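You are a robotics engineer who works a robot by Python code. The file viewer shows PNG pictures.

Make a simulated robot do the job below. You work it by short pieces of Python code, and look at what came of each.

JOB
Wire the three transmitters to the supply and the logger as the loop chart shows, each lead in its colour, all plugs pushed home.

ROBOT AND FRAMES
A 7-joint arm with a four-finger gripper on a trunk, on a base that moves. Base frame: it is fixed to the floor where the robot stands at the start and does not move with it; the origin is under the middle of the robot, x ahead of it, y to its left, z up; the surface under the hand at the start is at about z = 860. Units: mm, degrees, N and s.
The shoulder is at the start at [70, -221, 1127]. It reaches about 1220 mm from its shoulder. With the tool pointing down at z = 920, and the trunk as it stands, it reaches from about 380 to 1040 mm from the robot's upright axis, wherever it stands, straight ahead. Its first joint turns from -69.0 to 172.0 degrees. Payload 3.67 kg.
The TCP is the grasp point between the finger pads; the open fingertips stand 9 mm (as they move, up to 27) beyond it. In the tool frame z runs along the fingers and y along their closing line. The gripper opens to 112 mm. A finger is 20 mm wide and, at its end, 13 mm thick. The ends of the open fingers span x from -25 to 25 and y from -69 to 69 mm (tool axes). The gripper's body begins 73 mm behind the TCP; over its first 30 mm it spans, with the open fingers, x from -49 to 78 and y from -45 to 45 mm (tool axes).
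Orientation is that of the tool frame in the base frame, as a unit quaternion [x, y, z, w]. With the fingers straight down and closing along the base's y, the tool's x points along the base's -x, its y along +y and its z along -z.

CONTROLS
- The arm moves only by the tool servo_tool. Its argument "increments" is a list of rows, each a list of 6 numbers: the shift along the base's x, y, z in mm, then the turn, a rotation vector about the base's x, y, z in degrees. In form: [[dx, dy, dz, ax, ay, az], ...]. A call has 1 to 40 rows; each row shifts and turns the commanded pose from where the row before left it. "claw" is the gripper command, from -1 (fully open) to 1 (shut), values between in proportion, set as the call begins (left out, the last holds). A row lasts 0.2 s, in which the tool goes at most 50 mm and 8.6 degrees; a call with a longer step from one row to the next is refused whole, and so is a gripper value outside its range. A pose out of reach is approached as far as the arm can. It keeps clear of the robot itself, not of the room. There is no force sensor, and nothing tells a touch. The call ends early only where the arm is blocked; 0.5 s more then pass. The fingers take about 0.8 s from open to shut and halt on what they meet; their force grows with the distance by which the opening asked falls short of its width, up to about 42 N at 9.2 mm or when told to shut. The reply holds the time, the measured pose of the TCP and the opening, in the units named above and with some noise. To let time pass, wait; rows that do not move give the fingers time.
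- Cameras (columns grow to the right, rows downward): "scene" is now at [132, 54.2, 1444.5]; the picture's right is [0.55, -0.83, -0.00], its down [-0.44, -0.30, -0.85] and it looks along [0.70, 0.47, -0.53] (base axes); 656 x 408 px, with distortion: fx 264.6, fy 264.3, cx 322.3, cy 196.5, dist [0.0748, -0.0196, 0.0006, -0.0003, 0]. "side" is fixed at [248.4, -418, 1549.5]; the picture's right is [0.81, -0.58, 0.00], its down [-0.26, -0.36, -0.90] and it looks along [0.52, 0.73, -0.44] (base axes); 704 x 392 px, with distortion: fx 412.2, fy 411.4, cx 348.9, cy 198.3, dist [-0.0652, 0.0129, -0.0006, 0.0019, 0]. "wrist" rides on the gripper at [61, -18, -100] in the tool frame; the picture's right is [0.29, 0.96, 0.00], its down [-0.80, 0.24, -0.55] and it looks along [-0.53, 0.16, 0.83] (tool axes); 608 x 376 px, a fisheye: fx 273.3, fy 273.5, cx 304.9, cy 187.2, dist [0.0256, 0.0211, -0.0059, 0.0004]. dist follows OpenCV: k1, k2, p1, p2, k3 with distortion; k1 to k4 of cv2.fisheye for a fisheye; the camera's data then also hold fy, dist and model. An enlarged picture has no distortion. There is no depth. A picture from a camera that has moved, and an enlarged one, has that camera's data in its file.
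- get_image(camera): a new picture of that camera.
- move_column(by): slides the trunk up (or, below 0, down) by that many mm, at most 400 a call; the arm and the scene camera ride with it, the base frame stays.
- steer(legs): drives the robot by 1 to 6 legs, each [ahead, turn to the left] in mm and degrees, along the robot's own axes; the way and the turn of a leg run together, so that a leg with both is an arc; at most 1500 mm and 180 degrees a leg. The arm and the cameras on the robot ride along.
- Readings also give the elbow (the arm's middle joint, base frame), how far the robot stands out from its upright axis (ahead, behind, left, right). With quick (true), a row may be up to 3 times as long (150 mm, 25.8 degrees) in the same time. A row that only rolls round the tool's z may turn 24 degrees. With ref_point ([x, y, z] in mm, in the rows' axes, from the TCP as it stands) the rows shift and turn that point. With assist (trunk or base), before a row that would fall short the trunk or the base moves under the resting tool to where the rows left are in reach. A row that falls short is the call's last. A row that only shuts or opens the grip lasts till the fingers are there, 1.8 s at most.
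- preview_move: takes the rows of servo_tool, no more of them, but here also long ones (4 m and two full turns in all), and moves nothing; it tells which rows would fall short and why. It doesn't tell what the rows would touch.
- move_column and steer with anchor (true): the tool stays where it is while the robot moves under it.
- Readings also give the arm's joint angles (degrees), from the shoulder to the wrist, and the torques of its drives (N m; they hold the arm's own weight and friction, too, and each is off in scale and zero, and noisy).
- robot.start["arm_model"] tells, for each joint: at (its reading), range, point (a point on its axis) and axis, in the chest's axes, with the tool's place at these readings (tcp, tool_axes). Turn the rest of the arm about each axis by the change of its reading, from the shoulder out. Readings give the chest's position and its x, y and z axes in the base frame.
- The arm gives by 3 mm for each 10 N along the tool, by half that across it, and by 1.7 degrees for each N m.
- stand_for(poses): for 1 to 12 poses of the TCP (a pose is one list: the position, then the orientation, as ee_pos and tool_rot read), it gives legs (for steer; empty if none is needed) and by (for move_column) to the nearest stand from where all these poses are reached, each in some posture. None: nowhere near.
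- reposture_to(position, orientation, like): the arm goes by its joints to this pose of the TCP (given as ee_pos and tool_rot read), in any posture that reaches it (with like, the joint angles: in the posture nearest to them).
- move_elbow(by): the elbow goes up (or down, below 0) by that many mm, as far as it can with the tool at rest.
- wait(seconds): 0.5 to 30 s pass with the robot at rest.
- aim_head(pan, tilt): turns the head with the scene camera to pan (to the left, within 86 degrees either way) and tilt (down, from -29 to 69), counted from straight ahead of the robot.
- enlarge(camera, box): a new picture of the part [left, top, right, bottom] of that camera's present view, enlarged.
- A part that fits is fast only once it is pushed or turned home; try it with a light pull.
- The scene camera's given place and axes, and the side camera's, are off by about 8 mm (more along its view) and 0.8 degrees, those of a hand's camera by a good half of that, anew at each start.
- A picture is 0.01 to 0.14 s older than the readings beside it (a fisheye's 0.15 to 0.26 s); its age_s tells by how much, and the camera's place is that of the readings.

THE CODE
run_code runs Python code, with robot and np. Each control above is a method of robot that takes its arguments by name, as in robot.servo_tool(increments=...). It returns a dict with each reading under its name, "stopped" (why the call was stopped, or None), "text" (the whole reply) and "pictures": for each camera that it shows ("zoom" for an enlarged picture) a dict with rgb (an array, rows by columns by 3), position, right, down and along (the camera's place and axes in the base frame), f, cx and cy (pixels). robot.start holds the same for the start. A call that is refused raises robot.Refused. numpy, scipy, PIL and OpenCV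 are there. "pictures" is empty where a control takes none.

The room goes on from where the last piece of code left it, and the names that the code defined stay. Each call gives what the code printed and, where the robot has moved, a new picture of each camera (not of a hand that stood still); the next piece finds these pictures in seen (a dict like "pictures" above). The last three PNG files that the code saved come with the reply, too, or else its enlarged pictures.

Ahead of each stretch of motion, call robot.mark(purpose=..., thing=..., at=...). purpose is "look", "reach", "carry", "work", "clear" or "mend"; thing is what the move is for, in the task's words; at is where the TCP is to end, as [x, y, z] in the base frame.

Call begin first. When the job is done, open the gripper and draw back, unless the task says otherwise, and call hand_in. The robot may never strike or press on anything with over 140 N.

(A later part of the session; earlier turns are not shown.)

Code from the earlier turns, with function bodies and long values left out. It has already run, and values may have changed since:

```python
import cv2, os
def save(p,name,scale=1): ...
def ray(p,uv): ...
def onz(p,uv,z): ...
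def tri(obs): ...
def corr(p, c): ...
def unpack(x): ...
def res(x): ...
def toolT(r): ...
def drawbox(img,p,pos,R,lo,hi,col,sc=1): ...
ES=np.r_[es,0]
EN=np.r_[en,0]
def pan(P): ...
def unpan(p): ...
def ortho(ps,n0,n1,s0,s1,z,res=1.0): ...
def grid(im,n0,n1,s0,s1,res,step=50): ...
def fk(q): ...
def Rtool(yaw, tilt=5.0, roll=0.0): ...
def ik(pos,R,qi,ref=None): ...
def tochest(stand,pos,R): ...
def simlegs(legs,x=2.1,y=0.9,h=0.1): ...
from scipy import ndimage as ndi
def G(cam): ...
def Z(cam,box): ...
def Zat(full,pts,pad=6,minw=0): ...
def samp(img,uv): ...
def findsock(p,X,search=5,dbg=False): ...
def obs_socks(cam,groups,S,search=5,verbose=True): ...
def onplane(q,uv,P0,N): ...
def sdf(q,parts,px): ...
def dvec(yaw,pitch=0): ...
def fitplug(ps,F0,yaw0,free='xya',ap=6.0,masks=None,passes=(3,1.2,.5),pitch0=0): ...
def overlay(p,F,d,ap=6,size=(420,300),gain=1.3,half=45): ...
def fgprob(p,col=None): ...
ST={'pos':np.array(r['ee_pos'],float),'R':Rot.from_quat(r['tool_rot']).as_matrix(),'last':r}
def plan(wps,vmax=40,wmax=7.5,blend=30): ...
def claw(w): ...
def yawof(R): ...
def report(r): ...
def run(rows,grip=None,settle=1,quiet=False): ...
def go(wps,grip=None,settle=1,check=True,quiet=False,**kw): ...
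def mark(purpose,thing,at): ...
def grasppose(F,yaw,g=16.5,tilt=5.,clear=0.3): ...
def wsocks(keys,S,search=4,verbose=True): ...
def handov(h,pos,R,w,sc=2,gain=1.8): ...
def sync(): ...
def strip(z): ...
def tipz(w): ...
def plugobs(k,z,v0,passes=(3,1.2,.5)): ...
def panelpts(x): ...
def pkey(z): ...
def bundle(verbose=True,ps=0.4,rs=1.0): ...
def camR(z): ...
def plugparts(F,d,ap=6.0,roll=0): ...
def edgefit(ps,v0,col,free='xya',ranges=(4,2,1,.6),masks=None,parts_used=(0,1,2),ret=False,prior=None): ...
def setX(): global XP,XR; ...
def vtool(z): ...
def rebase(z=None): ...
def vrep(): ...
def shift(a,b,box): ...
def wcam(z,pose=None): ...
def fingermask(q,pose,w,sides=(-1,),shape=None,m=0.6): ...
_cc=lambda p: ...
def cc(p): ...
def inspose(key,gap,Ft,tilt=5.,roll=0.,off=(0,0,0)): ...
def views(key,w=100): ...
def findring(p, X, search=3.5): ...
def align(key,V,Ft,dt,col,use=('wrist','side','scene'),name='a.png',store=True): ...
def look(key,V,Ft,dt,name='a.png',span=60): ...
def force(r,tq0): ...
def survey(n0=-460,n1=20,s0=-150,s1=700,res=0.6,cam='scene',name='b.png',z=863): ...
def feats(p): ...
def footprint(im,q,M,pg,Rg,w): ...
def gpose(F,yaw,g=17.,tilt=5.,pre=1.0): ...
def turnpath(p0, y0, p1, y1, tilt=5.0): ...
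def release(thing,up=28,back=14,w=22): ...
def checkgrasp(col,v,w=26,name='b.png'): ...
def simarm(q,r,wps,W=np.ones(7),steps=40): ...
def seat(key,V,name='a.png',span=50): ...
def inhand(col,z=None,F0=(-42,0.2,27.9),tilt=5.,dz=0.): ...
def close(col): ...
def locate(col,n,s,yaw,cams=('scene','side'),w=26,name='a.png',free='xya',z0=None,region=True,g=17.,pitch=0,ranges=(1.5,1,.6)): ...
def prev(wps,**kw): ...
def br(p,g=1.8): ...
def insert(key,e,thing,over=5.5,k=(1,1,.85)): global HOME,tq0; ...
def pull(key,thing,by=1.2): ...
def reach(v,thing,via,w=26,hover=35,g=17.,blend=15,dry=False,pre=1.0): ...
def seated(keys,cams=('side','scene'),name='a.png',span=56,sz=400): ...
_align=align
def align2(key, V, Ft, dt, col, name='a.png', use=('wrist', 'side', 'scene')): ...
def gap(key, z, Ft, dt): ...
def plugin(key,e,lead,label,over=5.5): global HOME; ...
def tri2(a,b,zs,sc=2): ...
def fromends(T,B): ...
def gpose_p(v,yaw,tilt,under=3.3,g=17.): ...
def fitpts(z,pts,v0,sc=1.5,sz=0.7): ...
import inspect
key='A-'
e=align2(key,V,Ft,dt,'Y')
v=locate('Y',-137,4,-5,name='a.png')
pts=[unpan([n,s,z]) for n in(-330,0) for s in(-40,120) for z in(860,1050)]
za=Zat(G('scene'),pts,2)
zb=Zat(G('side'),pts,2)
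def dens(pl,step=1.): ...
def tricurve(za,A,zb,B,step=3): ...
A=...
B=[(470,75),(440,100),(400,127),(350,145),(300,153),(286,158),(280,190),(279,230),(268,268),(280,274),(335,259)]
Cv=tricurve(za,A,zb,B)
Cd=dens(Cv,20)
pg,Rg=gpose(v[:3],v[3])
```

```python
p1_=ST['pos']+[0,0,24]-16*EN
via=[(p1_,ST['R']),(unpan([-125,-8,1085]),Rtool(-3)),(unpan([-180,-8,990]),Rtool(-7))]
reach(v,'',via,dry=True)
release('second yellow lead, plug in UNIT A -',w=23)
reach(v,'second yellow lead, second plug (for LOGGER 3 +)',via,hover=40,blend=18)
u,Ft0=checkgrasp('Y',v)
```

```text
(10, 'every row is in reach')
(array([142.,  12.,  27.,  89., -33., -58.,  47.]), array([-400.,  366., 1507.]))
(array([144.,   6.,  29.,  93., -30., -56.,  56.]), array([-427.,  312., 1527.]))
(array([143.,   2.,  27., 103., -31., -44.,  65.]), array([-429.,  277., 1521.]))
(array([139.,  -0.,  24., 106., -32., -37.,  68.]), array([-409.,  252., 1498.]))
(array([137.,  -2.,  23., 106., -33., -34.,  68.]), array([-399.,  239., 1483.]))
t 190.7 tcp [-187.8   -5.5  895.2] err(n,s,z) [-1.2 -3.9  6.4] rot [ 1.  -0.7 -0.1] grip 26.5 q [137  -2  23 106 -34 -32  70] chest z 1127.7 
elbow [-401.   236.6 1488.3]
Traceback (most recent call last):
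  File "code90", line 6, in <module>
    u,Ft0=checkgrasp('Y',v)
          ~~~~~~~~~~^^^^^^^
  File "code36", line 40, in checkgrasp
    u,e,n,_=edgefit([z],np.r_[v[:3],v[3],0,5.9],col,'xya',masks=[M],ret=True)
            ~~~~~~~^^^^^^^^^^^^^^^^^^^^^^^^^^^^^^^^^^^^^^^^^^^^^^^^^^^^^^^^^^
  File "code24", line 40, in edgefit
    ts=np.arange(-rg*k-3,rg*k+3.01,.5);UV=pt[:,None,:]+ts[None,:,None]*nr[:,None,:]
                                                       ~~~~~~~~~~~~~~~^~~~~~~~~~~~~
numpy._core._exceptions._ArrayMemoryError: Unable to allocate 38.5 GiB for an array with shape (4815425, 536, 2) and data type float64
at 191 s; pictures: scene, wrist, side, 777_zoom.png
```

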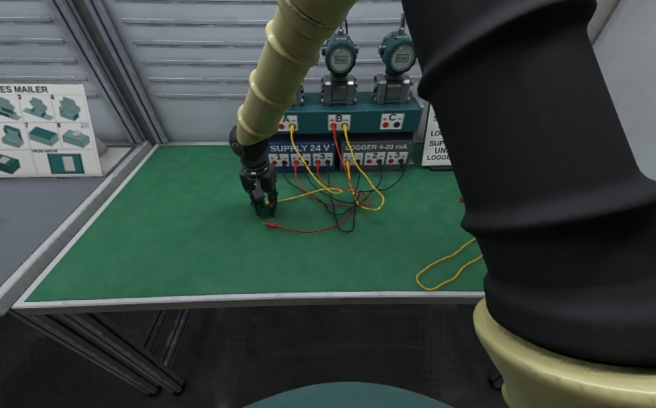

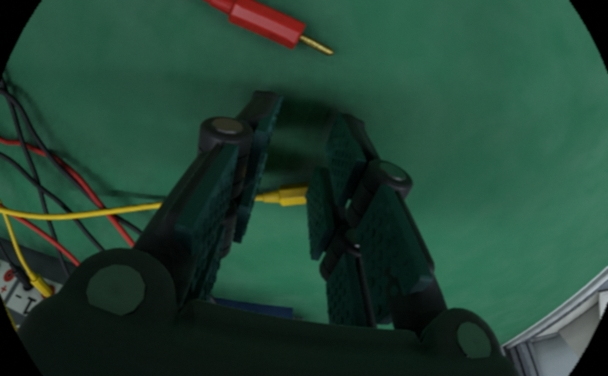

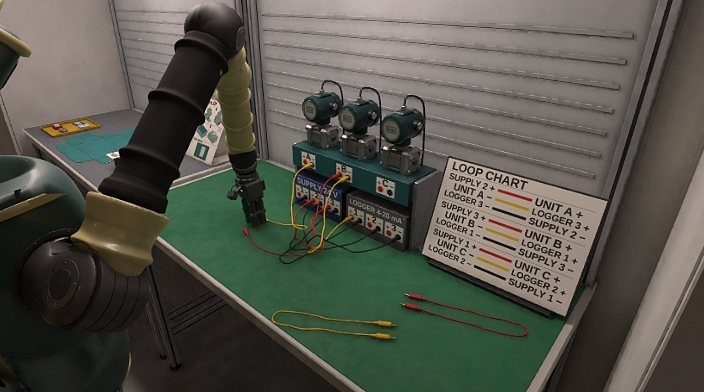

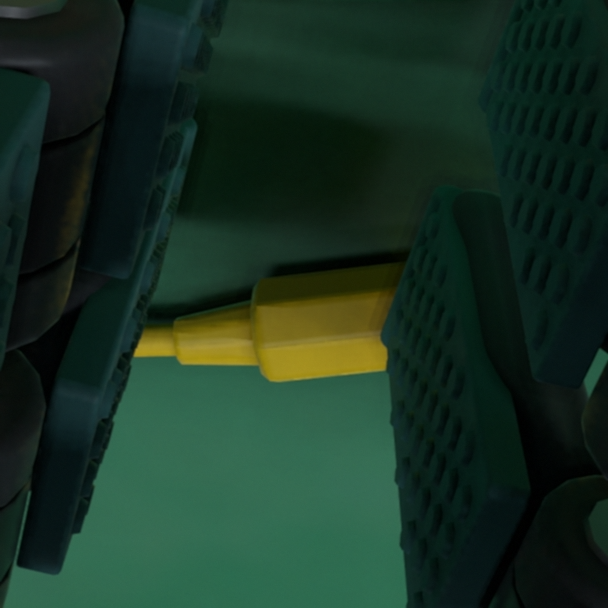

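```python
print(ST['last']['text'])
pts=[unpan([n,s,z]) for n in(-300,0) for s in(-60,260) for z in(860,1050)]
za=Zat(G('scene'),pts,2);zb=Zat(G('side'),pts,2)
up2=lambda z:cv2.resize(br(z,1.3),None,fx=2,fy=2,interpolation=cv2.INTER_CUBIC)
save(up2(za),'b.png');save(up2(zb),'c.png')
z=Z('wrist',[200,110,360,270]);z['q']=wcam(z,toolT(ST['last']));save(br(z,1.6),'a.png')
```

```text
time_s: 190.7
ee_pos: [675.3, 728.5, 895.2]
tool_rot: [-0.051, 0.997, 0.011, 0.05]
grip_width: 26.5
joint angles: [137.2, -1.8, 23.1, 106.0, -33.6, -32.5, 69.5]
joint torques: [38.41, 4.68, -1.34, -5.89, 0.01, -0.95, -0.03]
elbow: [525.1, 443.0, 1488.3]
joints allow a turn about the tool's z of: [80.0, -270.0]
trunk travel left (down, up): [-575.0, 265.0]
robot x, y, heading: [42.5, 391.4, 29.2]
stands out: [764.0, 280.0, 300.0, 300.0]
chest position: [39.6, 392.9, 1127.7]
chest axes: [[0.874, 0.4859, 0.0012], [-0.4859, 0.874, -0.0002], [-0.0012, -0.0005, 1.0]]
head pan, tilt: [-14.9, 42.0]
at 191 s; pictures: b.png, c.png, a.png
```

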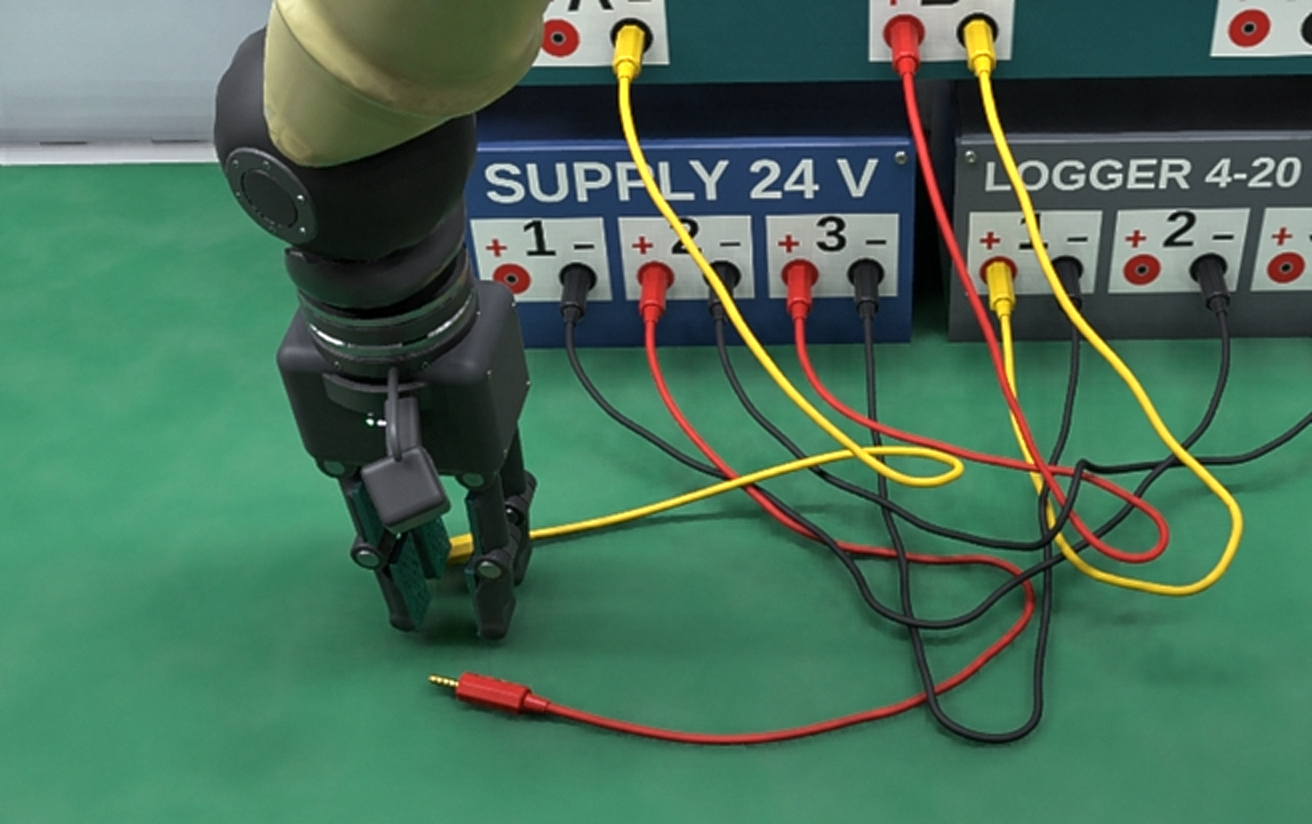

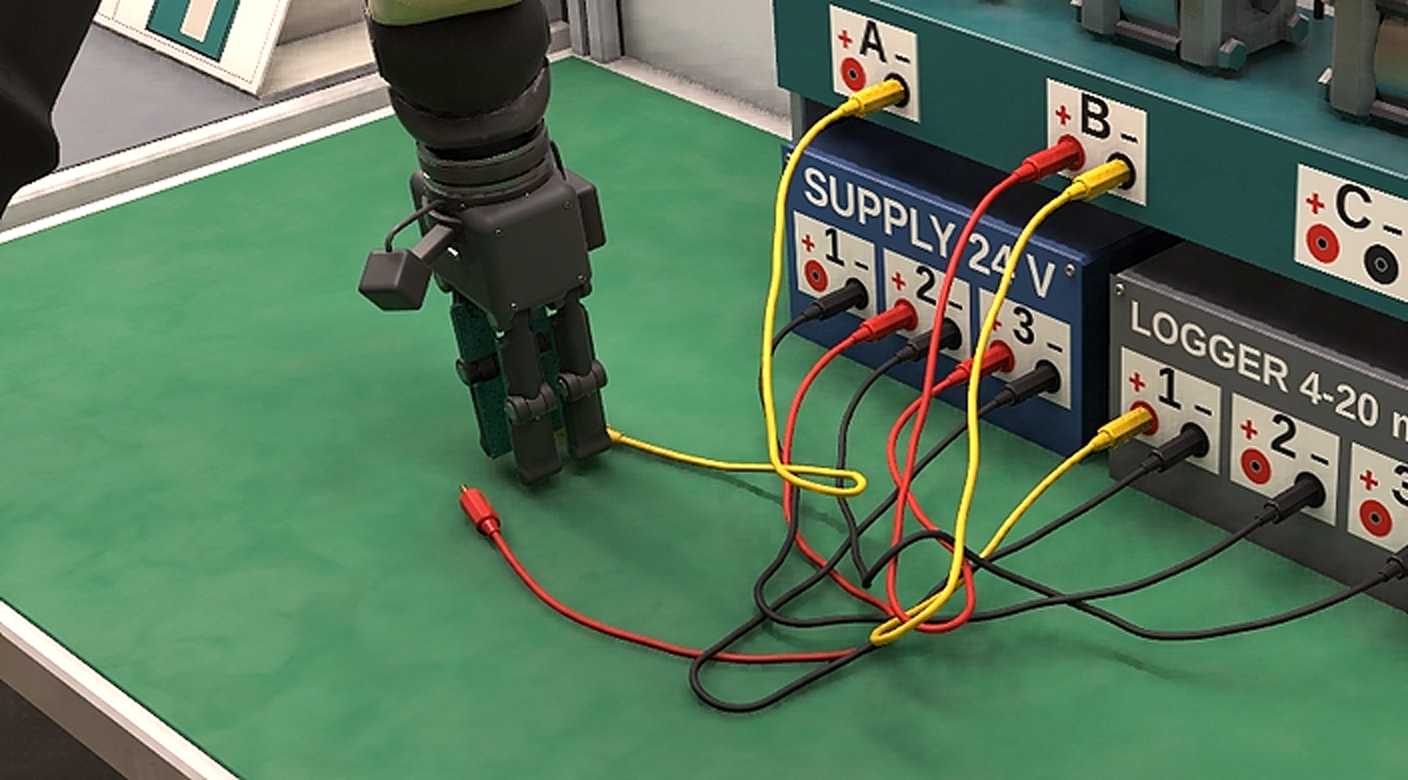

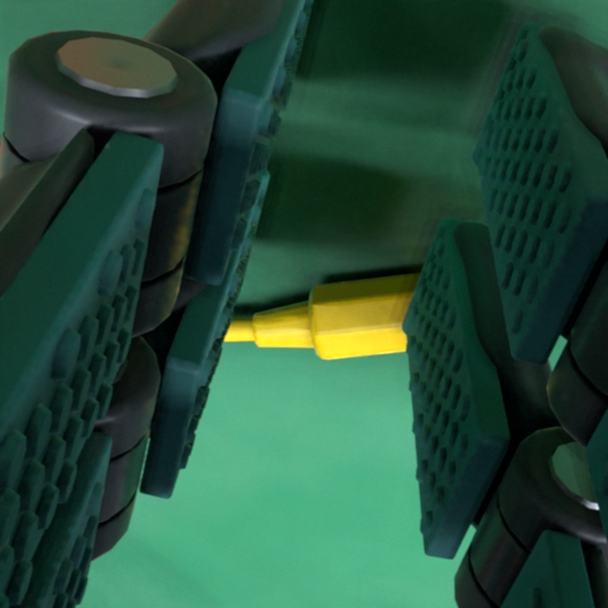

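```python
q=z['q'];T=onz(q,(255,329),865.6);Bk=onz(q,(405,314),865.6);print(pan(T),pan(Bk))
d=(Bk-T)/np.linalg.norm(Bk-T);yw=np.degrees(np.arctan2(-d@ES,d@EN));F_=T+40*d;print(pan(F_),yw)
v=np.r_[F_,yw,0,5.9,0];pg,Rg=gpose(v[:3],v[3]);print(pan(pg))
wps=[(ST['pos']+[0,0,38],ST['R']),(pg+[0,0,48],Rg)]
print(prev(wps,blend=12));[print(o) for o in simarm(ST['last']['joint angles'],ST['last'],wps)]
```

```text
[-148.8    8.4  865.6] [-156.2  -15.1  865.6]
[-160.8  -29.7  865.6] 107.44794526506215
[-147.6   12.5  888.8]
(18, 'every row is in reach')
(array([139.,   0.,  24., 105., -33., -37.,  68.]), array([-410.,  254., 1499.]))
(array([123.,  23.,  47., 100., -57., -57., -37.]), array([-304.,  428., 1376.]))
at 191 s; pictures: scene, wrist, side
```

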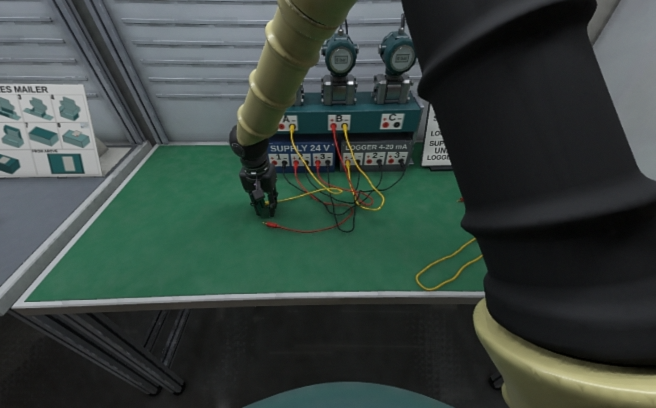

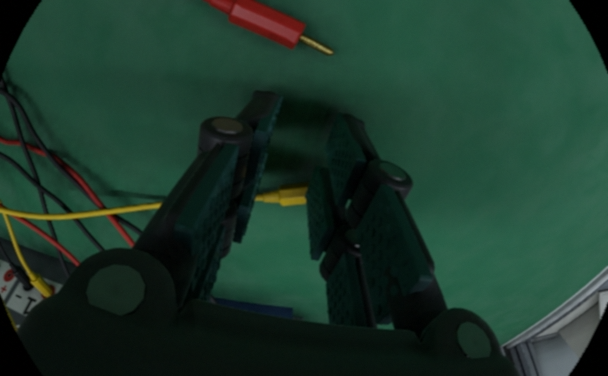

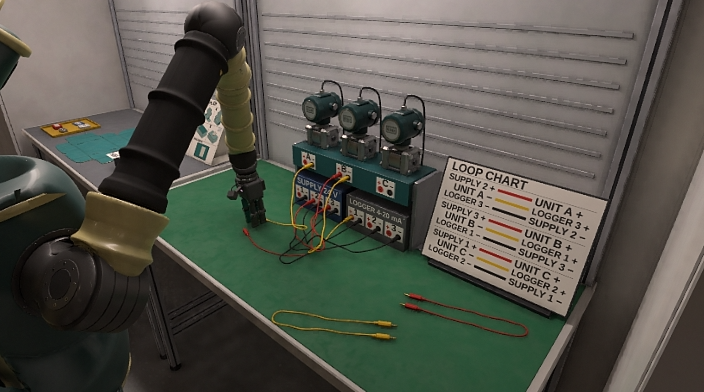

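```python
A=np.array([(625,80),(630,140),(680,230),(760,350),(850,440),(920,482),(960,465),(900,450),(740,483),(530,537)])/2
B=np.array([(840,112),(795,150),(778,220),(772,330),(770,430),(790,480),(850,492),(862,478),(780,467),(700,462),(615,437)])/2
Cv=tricurve(za,A,zb,B);Cd=dens(Cv,20);print(np.hstack([np.array([pan(p) for p in Cd]).round(),((Cd-pg)@Rg).round()]), len(Cd)*20)
```

```text
[[ -37.   69. 1037.   74.  -88. -155.]
 [ -56.   71. 1032.   71.  -69. -150.]
 [ -75.   75. 1025.   70.  -51. -143.]
 [ -89.   85. 1015.   75.  -34. -133.]
 [-103.   94. 1004.   81.  -18. -123.]
 [-115.  105.  992.   89.   -4. -112.]
 [-126.  116.  980.   96.   10. -100.]
 [-138.  127.  968.  104.   25.  -89.]
 [-150.  139.  959.  114.   41.  -81.]
 [-163.  153.  952.  123.   57.  -74.]
 [-176.  167.  945.  133.   73.  -68.]
 [-185.  183.  939.  146.   87.  -63.]
 [-185.  198.  929.  162.   91.  -55.]
 [-170.  211.  924.  179.   81.  -51.]
 [-155.  202.  916.  176.   64.  -43.]
 [-143.  188.  910.  167.   48.  -36.]
 [-140.  170.  903.  150.   40.  -28.]
 [-137.  151.  896.  134.   32.  -19.]
 [-136.  132.  891.  117.   25.  -12.]
 [-134.  114.  883.  101.   17.   -3.]
 [-132.   96.  876.   85.   10.    5.]
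 [-130.   77.  869.   69.    3.   14.]
 [-130.   59.  863.   51.   -3.   22.]
 [-137.   42.  863.   33.   -1.   23.]
 [-151.   29.  871.   16.    8.   17.]] 500
at 191 s; pictures: none, as the robot has not moved
```

```python
mark('mend','second yellow lead, second plug: lift off and line up with it anew',pg+[0,0,48])
r=go(wps,blend=12,settle=1)
v=locate('Y',-160.8,-29.7,107,name='a.png')
```

```text
t 194.7 tcp [-147.7   13.1  932.8] err(n,s,z) [-0.2  0.6 -4. ] rot [-0.1 -0.1  0.2] grip 25.9 q [123  23  47 100 -57 -56 -37] chest z 1127.3 
plug [-161.   -29.5  865.6] yaw 108.4 pitch 0.0 roll 0.0 res 0.09 | each [([-161.2, -29.7], 108.7), ([-160.6, -29.2], 107.7)]
at 195 s; pictures: scene, wrist, side, a.png
```

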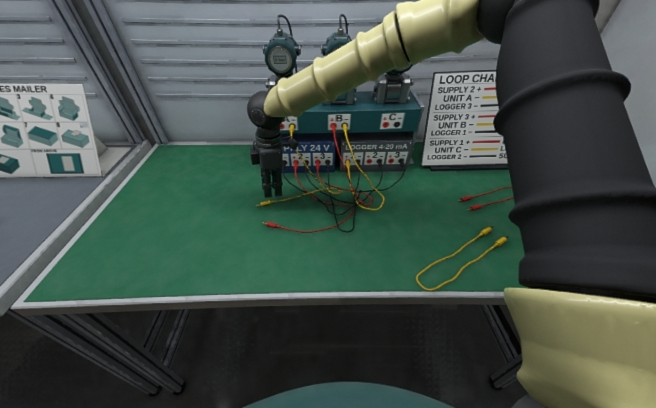

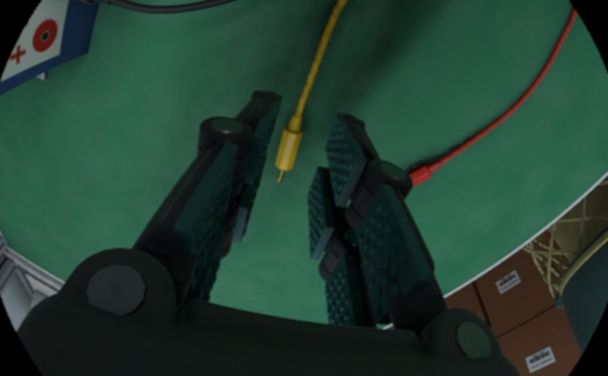

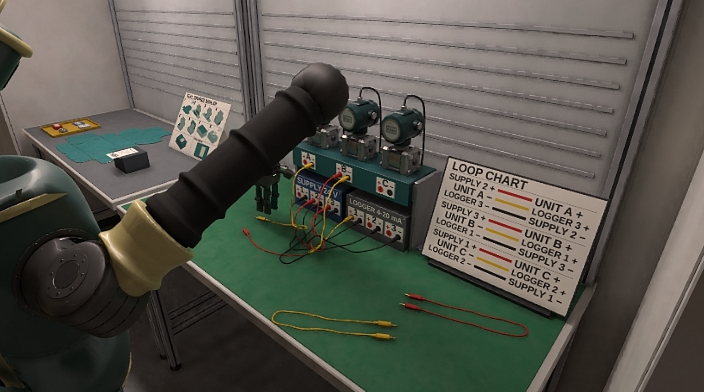

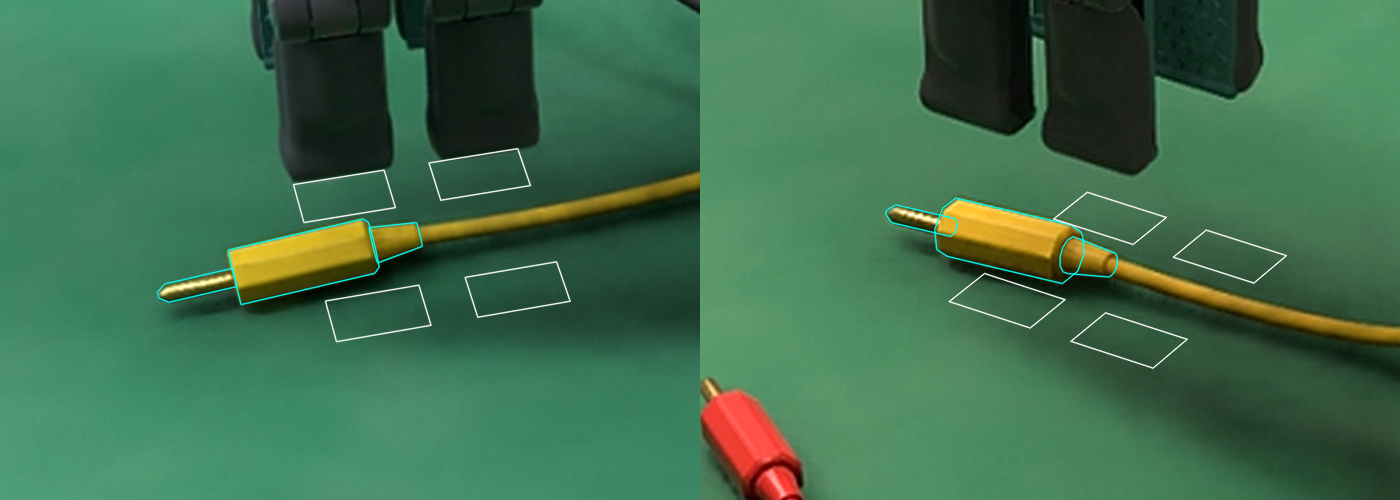

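```python
r=robot.get_image(camera='wrist');print(r['text'][:600])
for i in range(3):
    z=Z('wrist',[235,95,345,205]);print('cam',pan(z['position']), 'vs cmd',pan(ST['pos']+ST['R']@[61,-18,-100]))
z['q']=wcam(z,(ST['pos'],ST['R']))
M=fingermask(z['q'],(ST['pos'],ST['R']),26)
u,e_,n,_=edgefit([z],np.r_[v[:3],v[3],0,5.9],'Y','xyza',masks=[M],ret=True);print(pan(u[:3])-pan(v[:3]),u[3],e_,n)
save(overlay(z,u[:3],dvec(u[3]),5.9,(600,600),1.6,30),'b.png')
```

```text
taken
cam [-108.4   72.2 1028.4] vs cmd [-109.5   73.4 1031.1]
cam [-108.4   72.2 1028.4] vs cmd [-109.5   73.4 1031.1]
cam [-108.4   72.2 1028.4] vs cmd [-109.5   73.4 1031.1]
[0.8 2.  1.5] 109.27285622627124 0.06288402573127225 188
at 195 s; pictures: b.png
```

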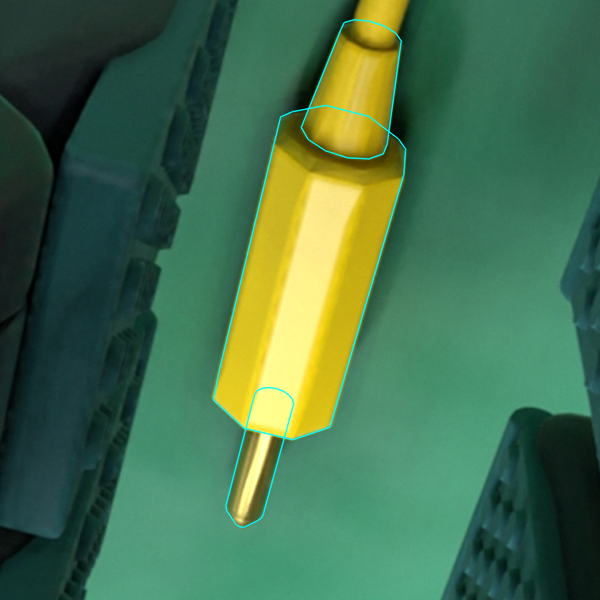

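```python
pg,Rg=gpose(v[:3]+0.4*EN+0.8*ES,108.7,pre=0.)
mark('reach','second yellow lead, second plug (for LOGGER 3 +)',pg)
go([(pg+[0,0,7],Rg)],settle=0,quiet=True,vmax=25);r=go([(pg,Rg)],settle=1,vmax=5)
u,Ft0=checkgrasp('Y',v)
```

```text
t 196.7 tcp [-147.    13.   889.9] err(n,s,z) [-0.6 -0.2  0.1] rot [-0.2 -0.2 -0.1] grip 25.9 q [120  22  46 100 -60 -54 -37] chest z 1126.8 
plug in open hand [-42.1  -0.3  29. ] dyaw -0.1 res 0.05 165 shift [0.6 0.6 0. ]
at 197 s; pictures: scene, wrist, side, b.png
```

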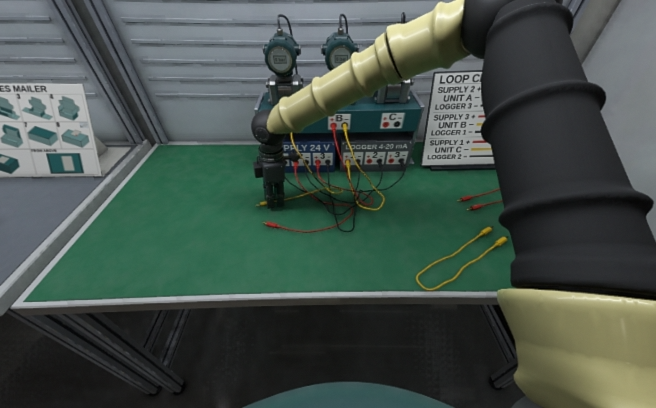

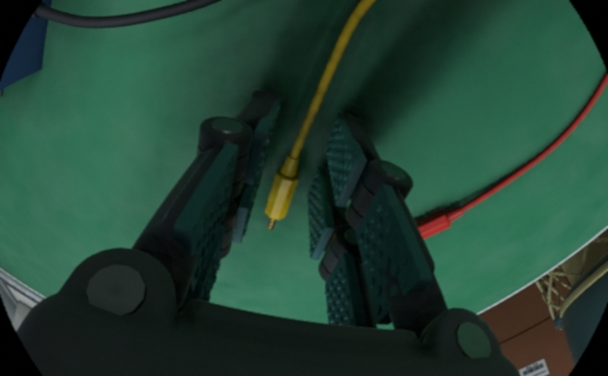

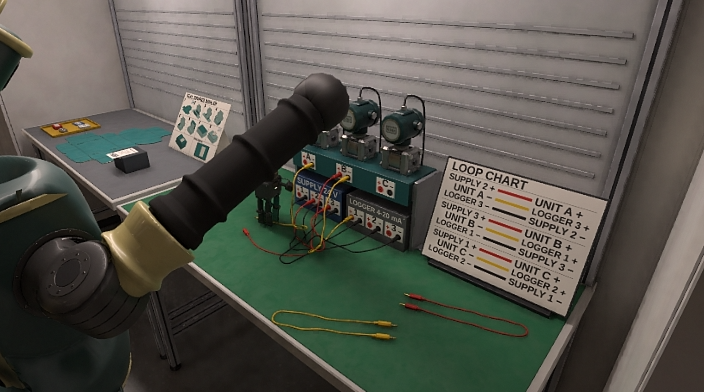

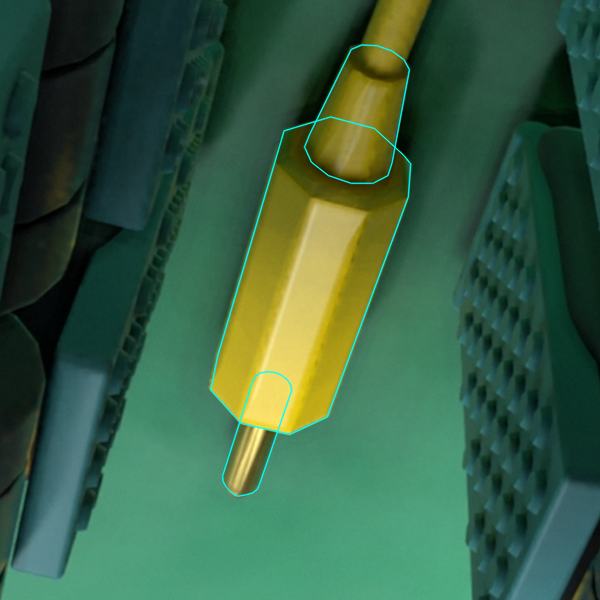

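```python
Ft,dt=close('Y')
key='L3+';pp,Rp=inspose(key,9,Ft);print(pan(pp))
mark('carry','second yellow lead, plug to LOGGER 3 +',pp)
wps=[(ST['pos']+[0,0,45]-12*EN-12*ES,Rtool(100)),(unpan([-205,5,1030]),Rtool(55)),(unpan([-205,110,1092]),Rtool(20)),(unpan([-195,215,1092]),Rtool(5))]
print(prev(wps,vmax=32,blend=22))
r=go(wps,vmax=32,blend=22,settle=0)
pts=[unpan([n,s,z]) for n in(-300,0) for s in(30,440) for z in(860,1100)]
za=Zat(G('scene'),pts,2);zb=Zat(G('side'),pts,2);save(up2(za),'b.png');save(up2(zb),'a.png')
```

```text
t 198.1 tcp [-146.8   12.6  888.3] err(n,s,z) [-0.4 -0.6 -1.5] rot [-0.2 -0.2 -0.1] grip 12.2 q [120  22  46 100 -60 -54 -37] chest z 1126.1 
in hand F [-42.22, 0.45, 27.99] yaw 0.71 res 0.07 85
[-63.8 394.8 928.5]
(17, 'every row is in reach')
t 202.1 tcp [-196.2  215.7 1089.6] err(n,s,z) [-1.2  0.7 -2.4] rot [0.1 0.  0. ] grip 12.3 q [159  25  19 116 -41 -52  46] chest z 1126.3
at 202 s; pictures: scene, wrist, side, c.png, b.png, a.png
```

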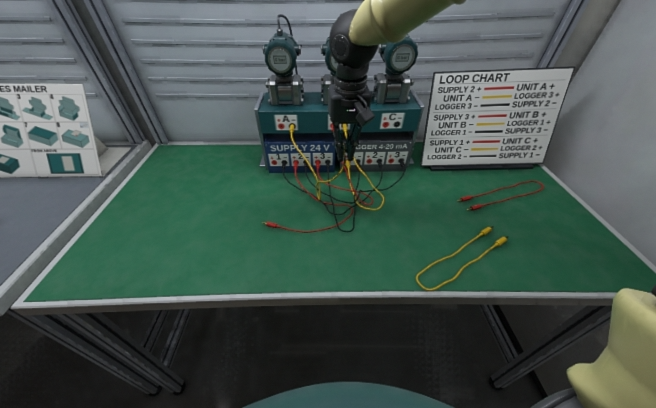

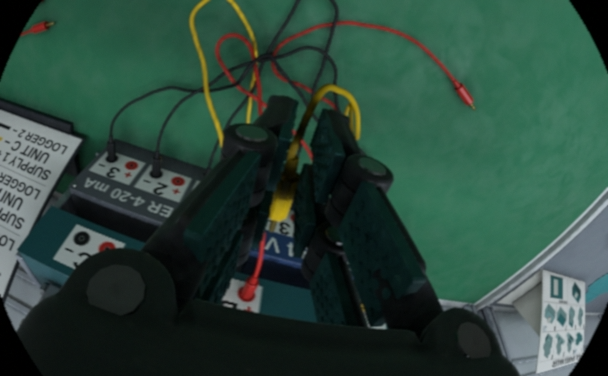

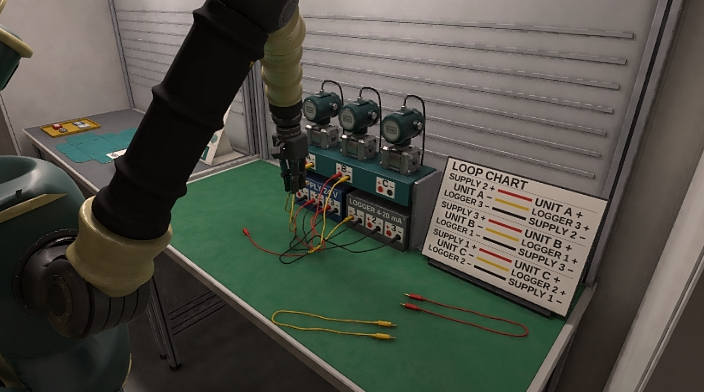

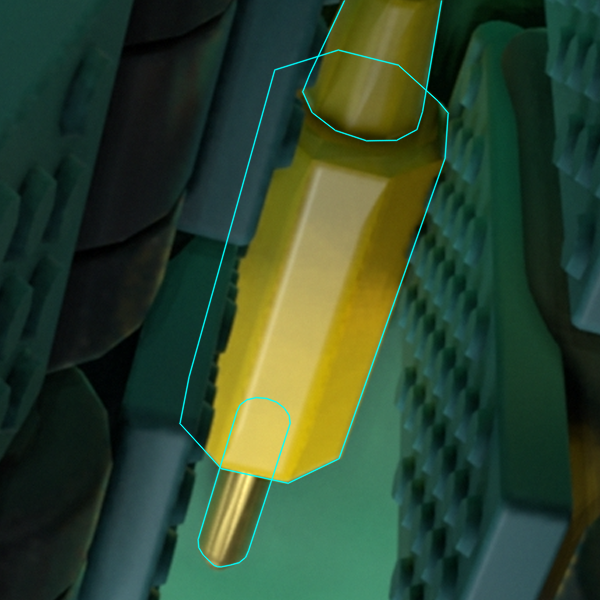

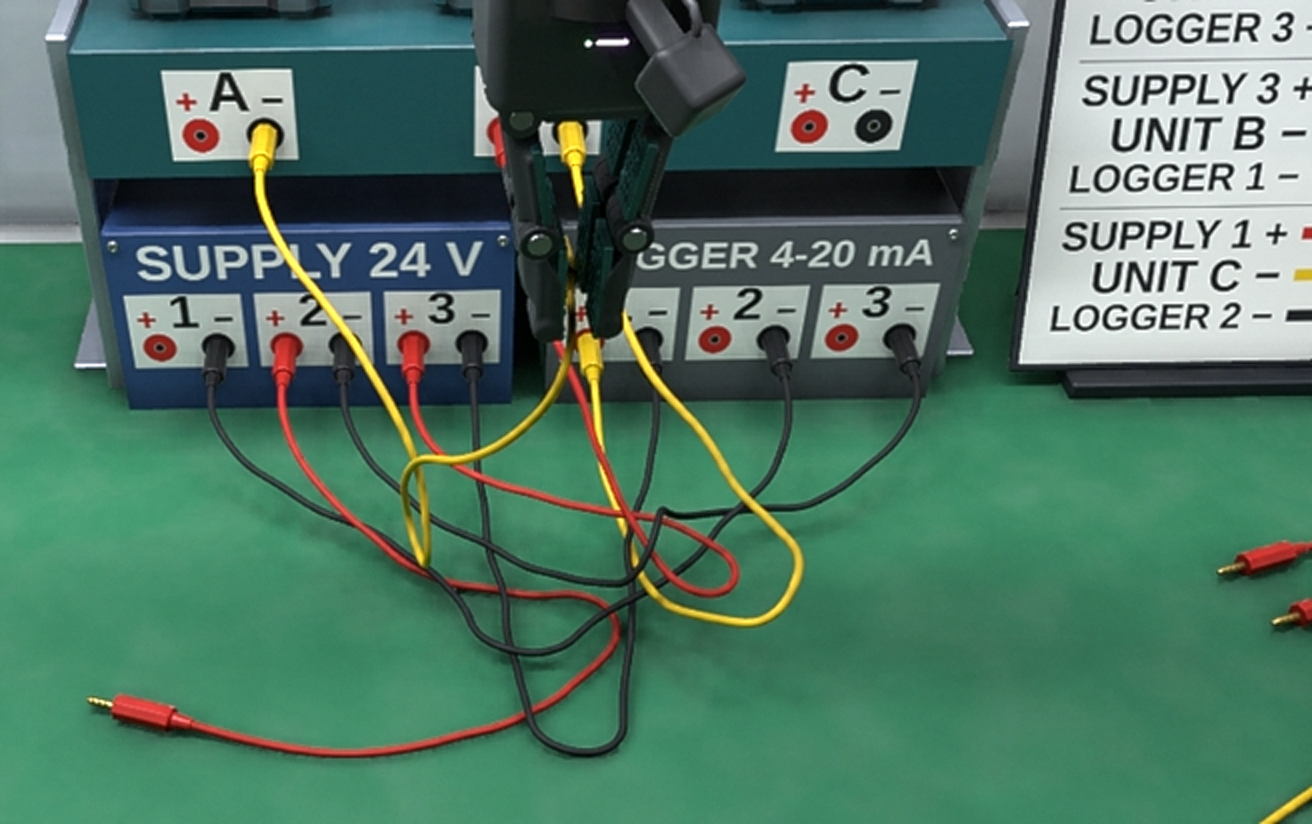

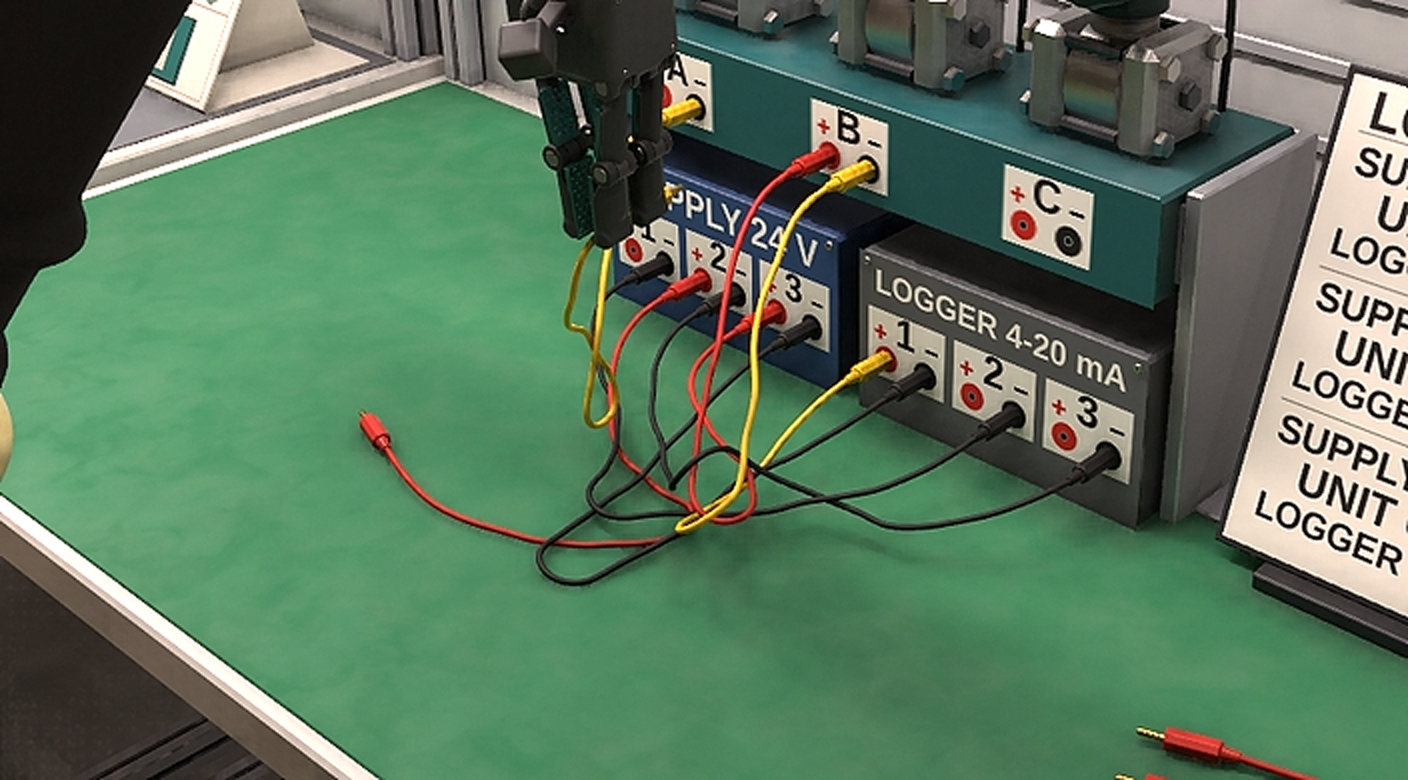

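```python
wps=[(unpan([-175,335,1065]),Rp),(unpan([-125,394,995]),Rp),(pp-35*EN+[0,0,22],Rp),(pp-12*EN,Rp),(pp,Rp)]
print(prev(wps,vmax=30,blend=18));[print(o) for o in simarm(ST['last']['joint angles'],ST['last'],wps)]
assert 'every row' in prev(wps,vmax=30,blend=18)[1]
r=go(wps,vmax=30,blend=18,settle=2)
V=views(key);e=_align(key,V,Ft,dt,'Y',use=('wrist','side'))
za=Zat(G('scene'),pts,2);zb=Zat(G('side'),pts,2);save(up2(za),'b.png');save(up2(zb),'c.png')
```

```text
(13, 'every row is in reach')
(array([162.,  32.,   8., 117., -46., -51.,  43.]), array([-520.,  584., 1537.]))
(array([156.,  36.,   4., 112., -50., -48.,  39.]), array([-475.,  605., 1495.]))
(array([149.,  36.,   5., 109., -52., -44.,  39.]), array([-438.,  593., 1471.]))
(array([145.,  36.,   6., 106., -52., -44.,  38.]), array([-415.,  586., 1454.]))
(array([144.,  36.,   7., 104., -51., -44.,  37.]), array([-409.,  584., 1449.]))
t 205.3 tcp [-63.  391.9 926.1] err(n,s,z) [ 0.8 -3.  -2.4] rot [ 0.1  0.3 -0.1] grip 12.0 q [144  36   8 104 -51 -44  37] chest z 1125.9 
wrist: sock [0.  1.7 2.4] ring 43 n 29 res 0.04 | side: sock [ 0.  -0.1  0. ] ring 39 n 14 res 0.05 | scene: unused (2)
tip - socket (n,s,z) [-10.86, -1.65, -0.6] vs commanded [-1.9 -1.4 -0.6] resid [ 0.2 -0.4  0.8 -0.8]
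at 209 s; pictures: scene, wrist, side, a.png, b.png, c.png
```

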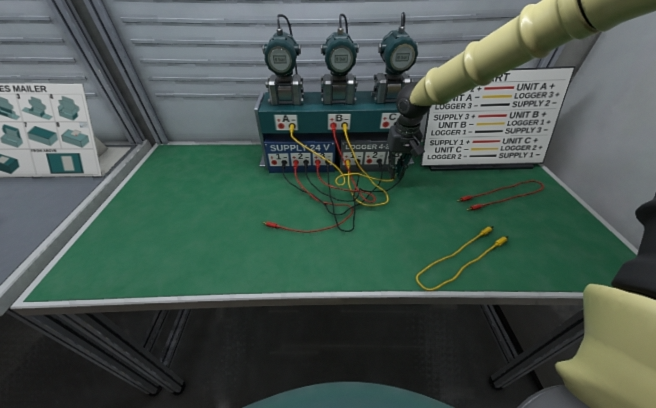

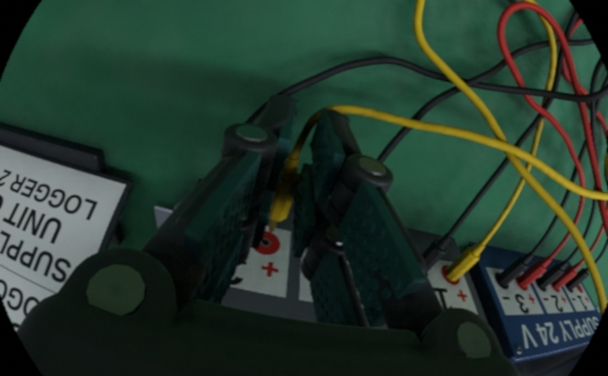

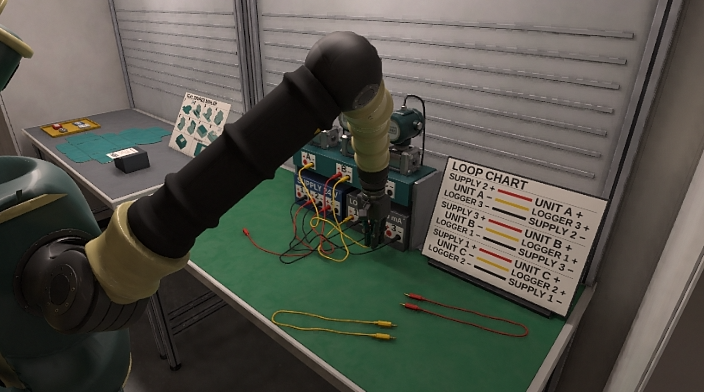

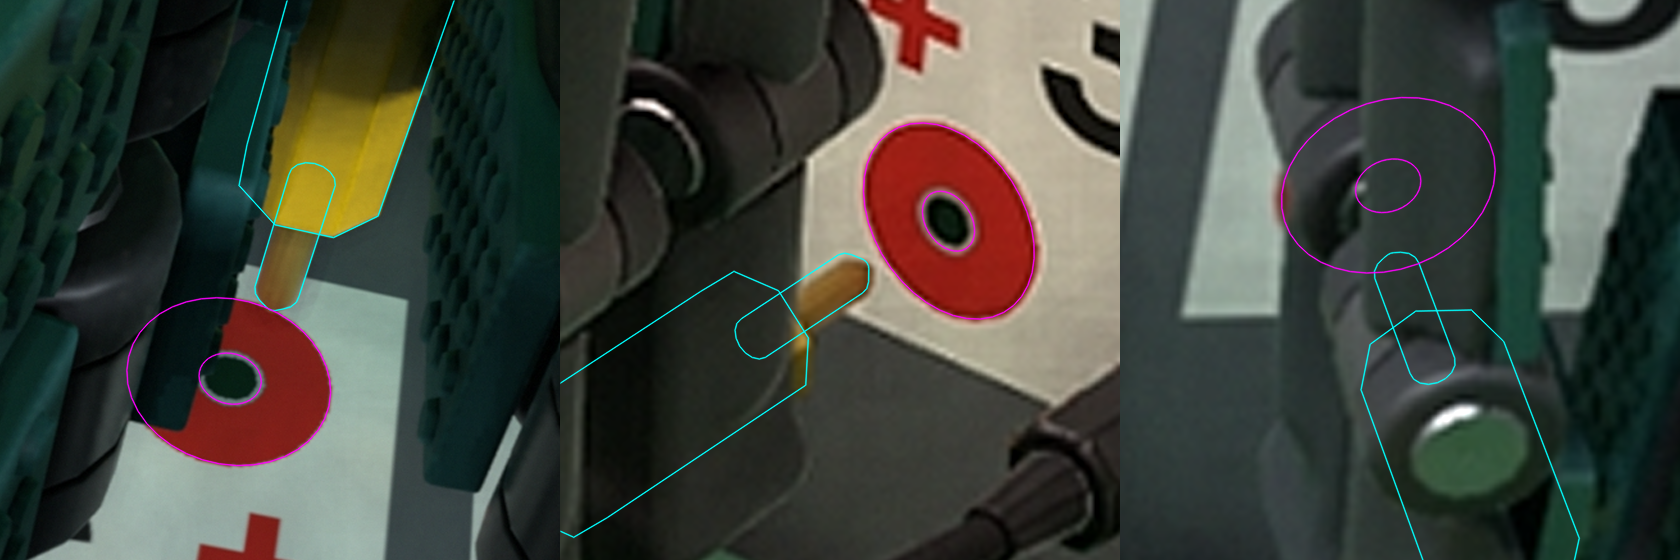

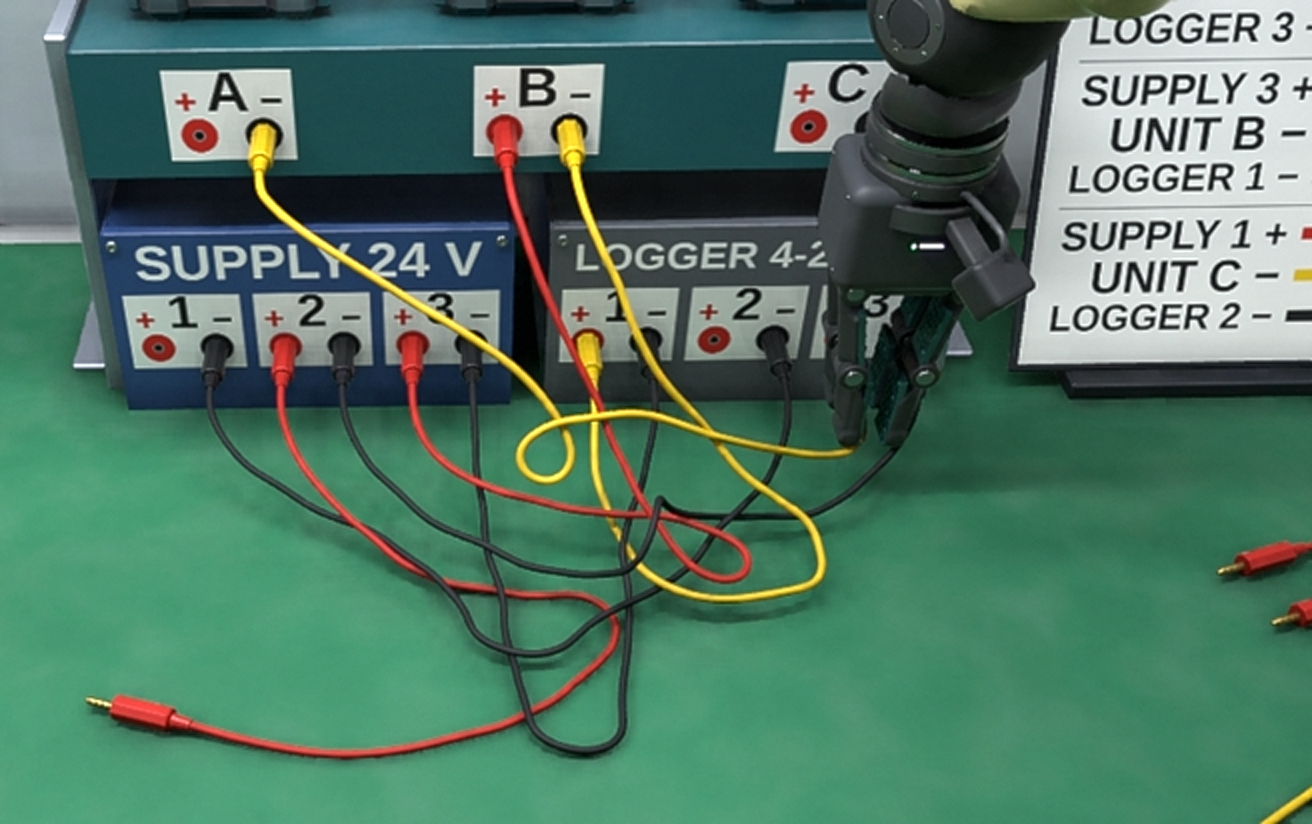

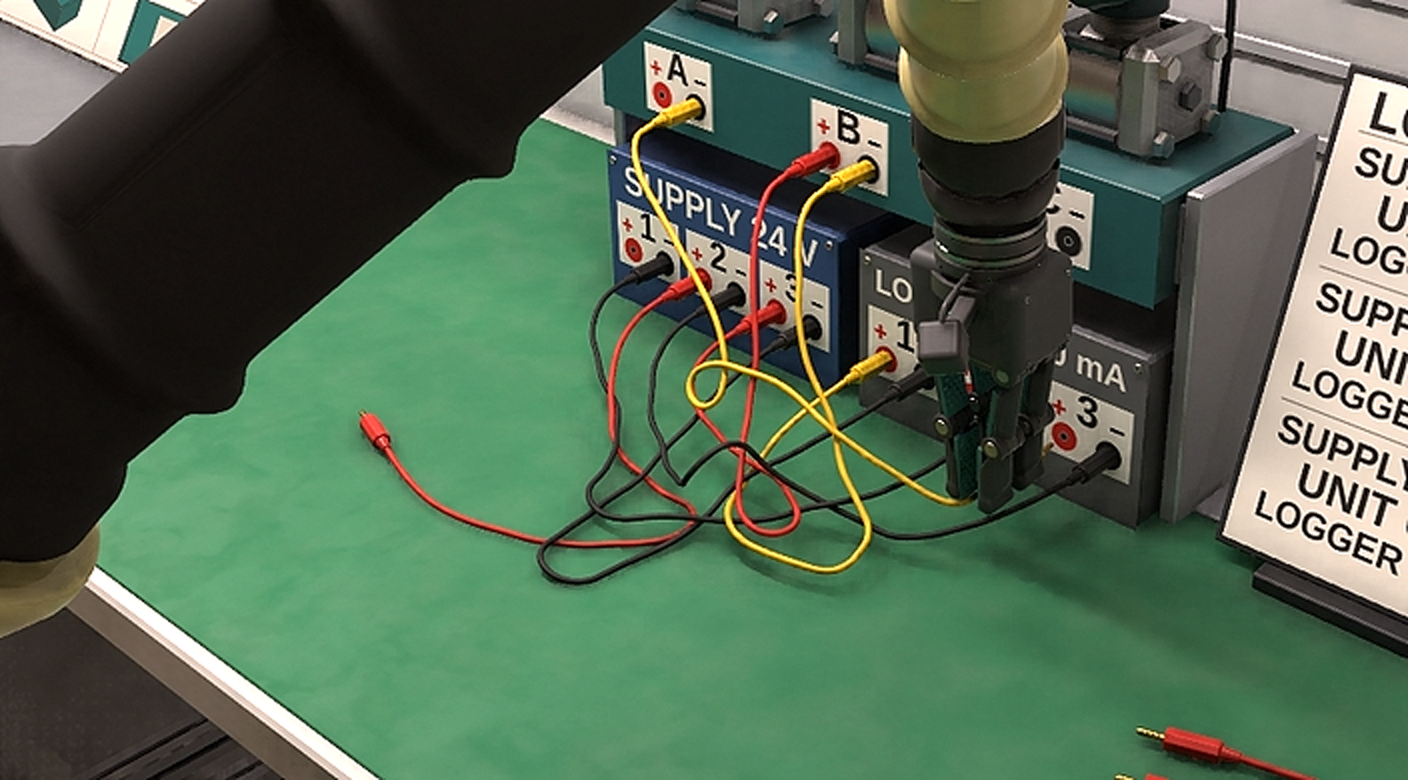

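```python
V=views(key);e2=_align(key,V,Ft,dt,'Y',use=('wrist','side'));print(e,e2)
assert np.linalg.norm(np.array(e)-e2)<.8
plugin(key,(np.array(e)+e2)/2,'second yellow lead','LOGGER 3 +')
im=survey(s0=0,s1=900,res=.62)
```

```text
wrist: sock [0.  1.3 2.8] ring 45 n 29 res 0.04 | side: sock [-0.  -0.1  0. ] ring 39 n 16 res 0.06 | scene: unused (3)
tip - socket (n,s,z) [-10.75, -1.22, -1.11] vs commanded [-1.8 -1.  -1.1] resid [ 0.1 -0.1  0.4 -0.4]
[-10.9  -1.6  -0.6] [-10.8  -1.2  -1.1]
t 210.8 tcp [-37.8 394.1 927.4] err(n,s,z) [-5.4 -2.2 -1.8] rot [-0.1  0.8 -0.1] grip 12.0 q [141  36   9  99 -49 -47  34] chest z 1126.9 
force [11.6  2.3  3.2] gap 0.12
t 211.6 tcp [-38.1 393.9 926.9] err(n,s,z) [ 0.3 -2.4 -2.3] rot [ 0.1  0.2 -0.2] grip 12.0 q [142  36   9 100 -49 -46  35] chest z 1127.0 
force [-1.7 -0.4  1.1] gap 0.27
at 212 s; pictures: scene, wrist, side, a.png, b.png
```

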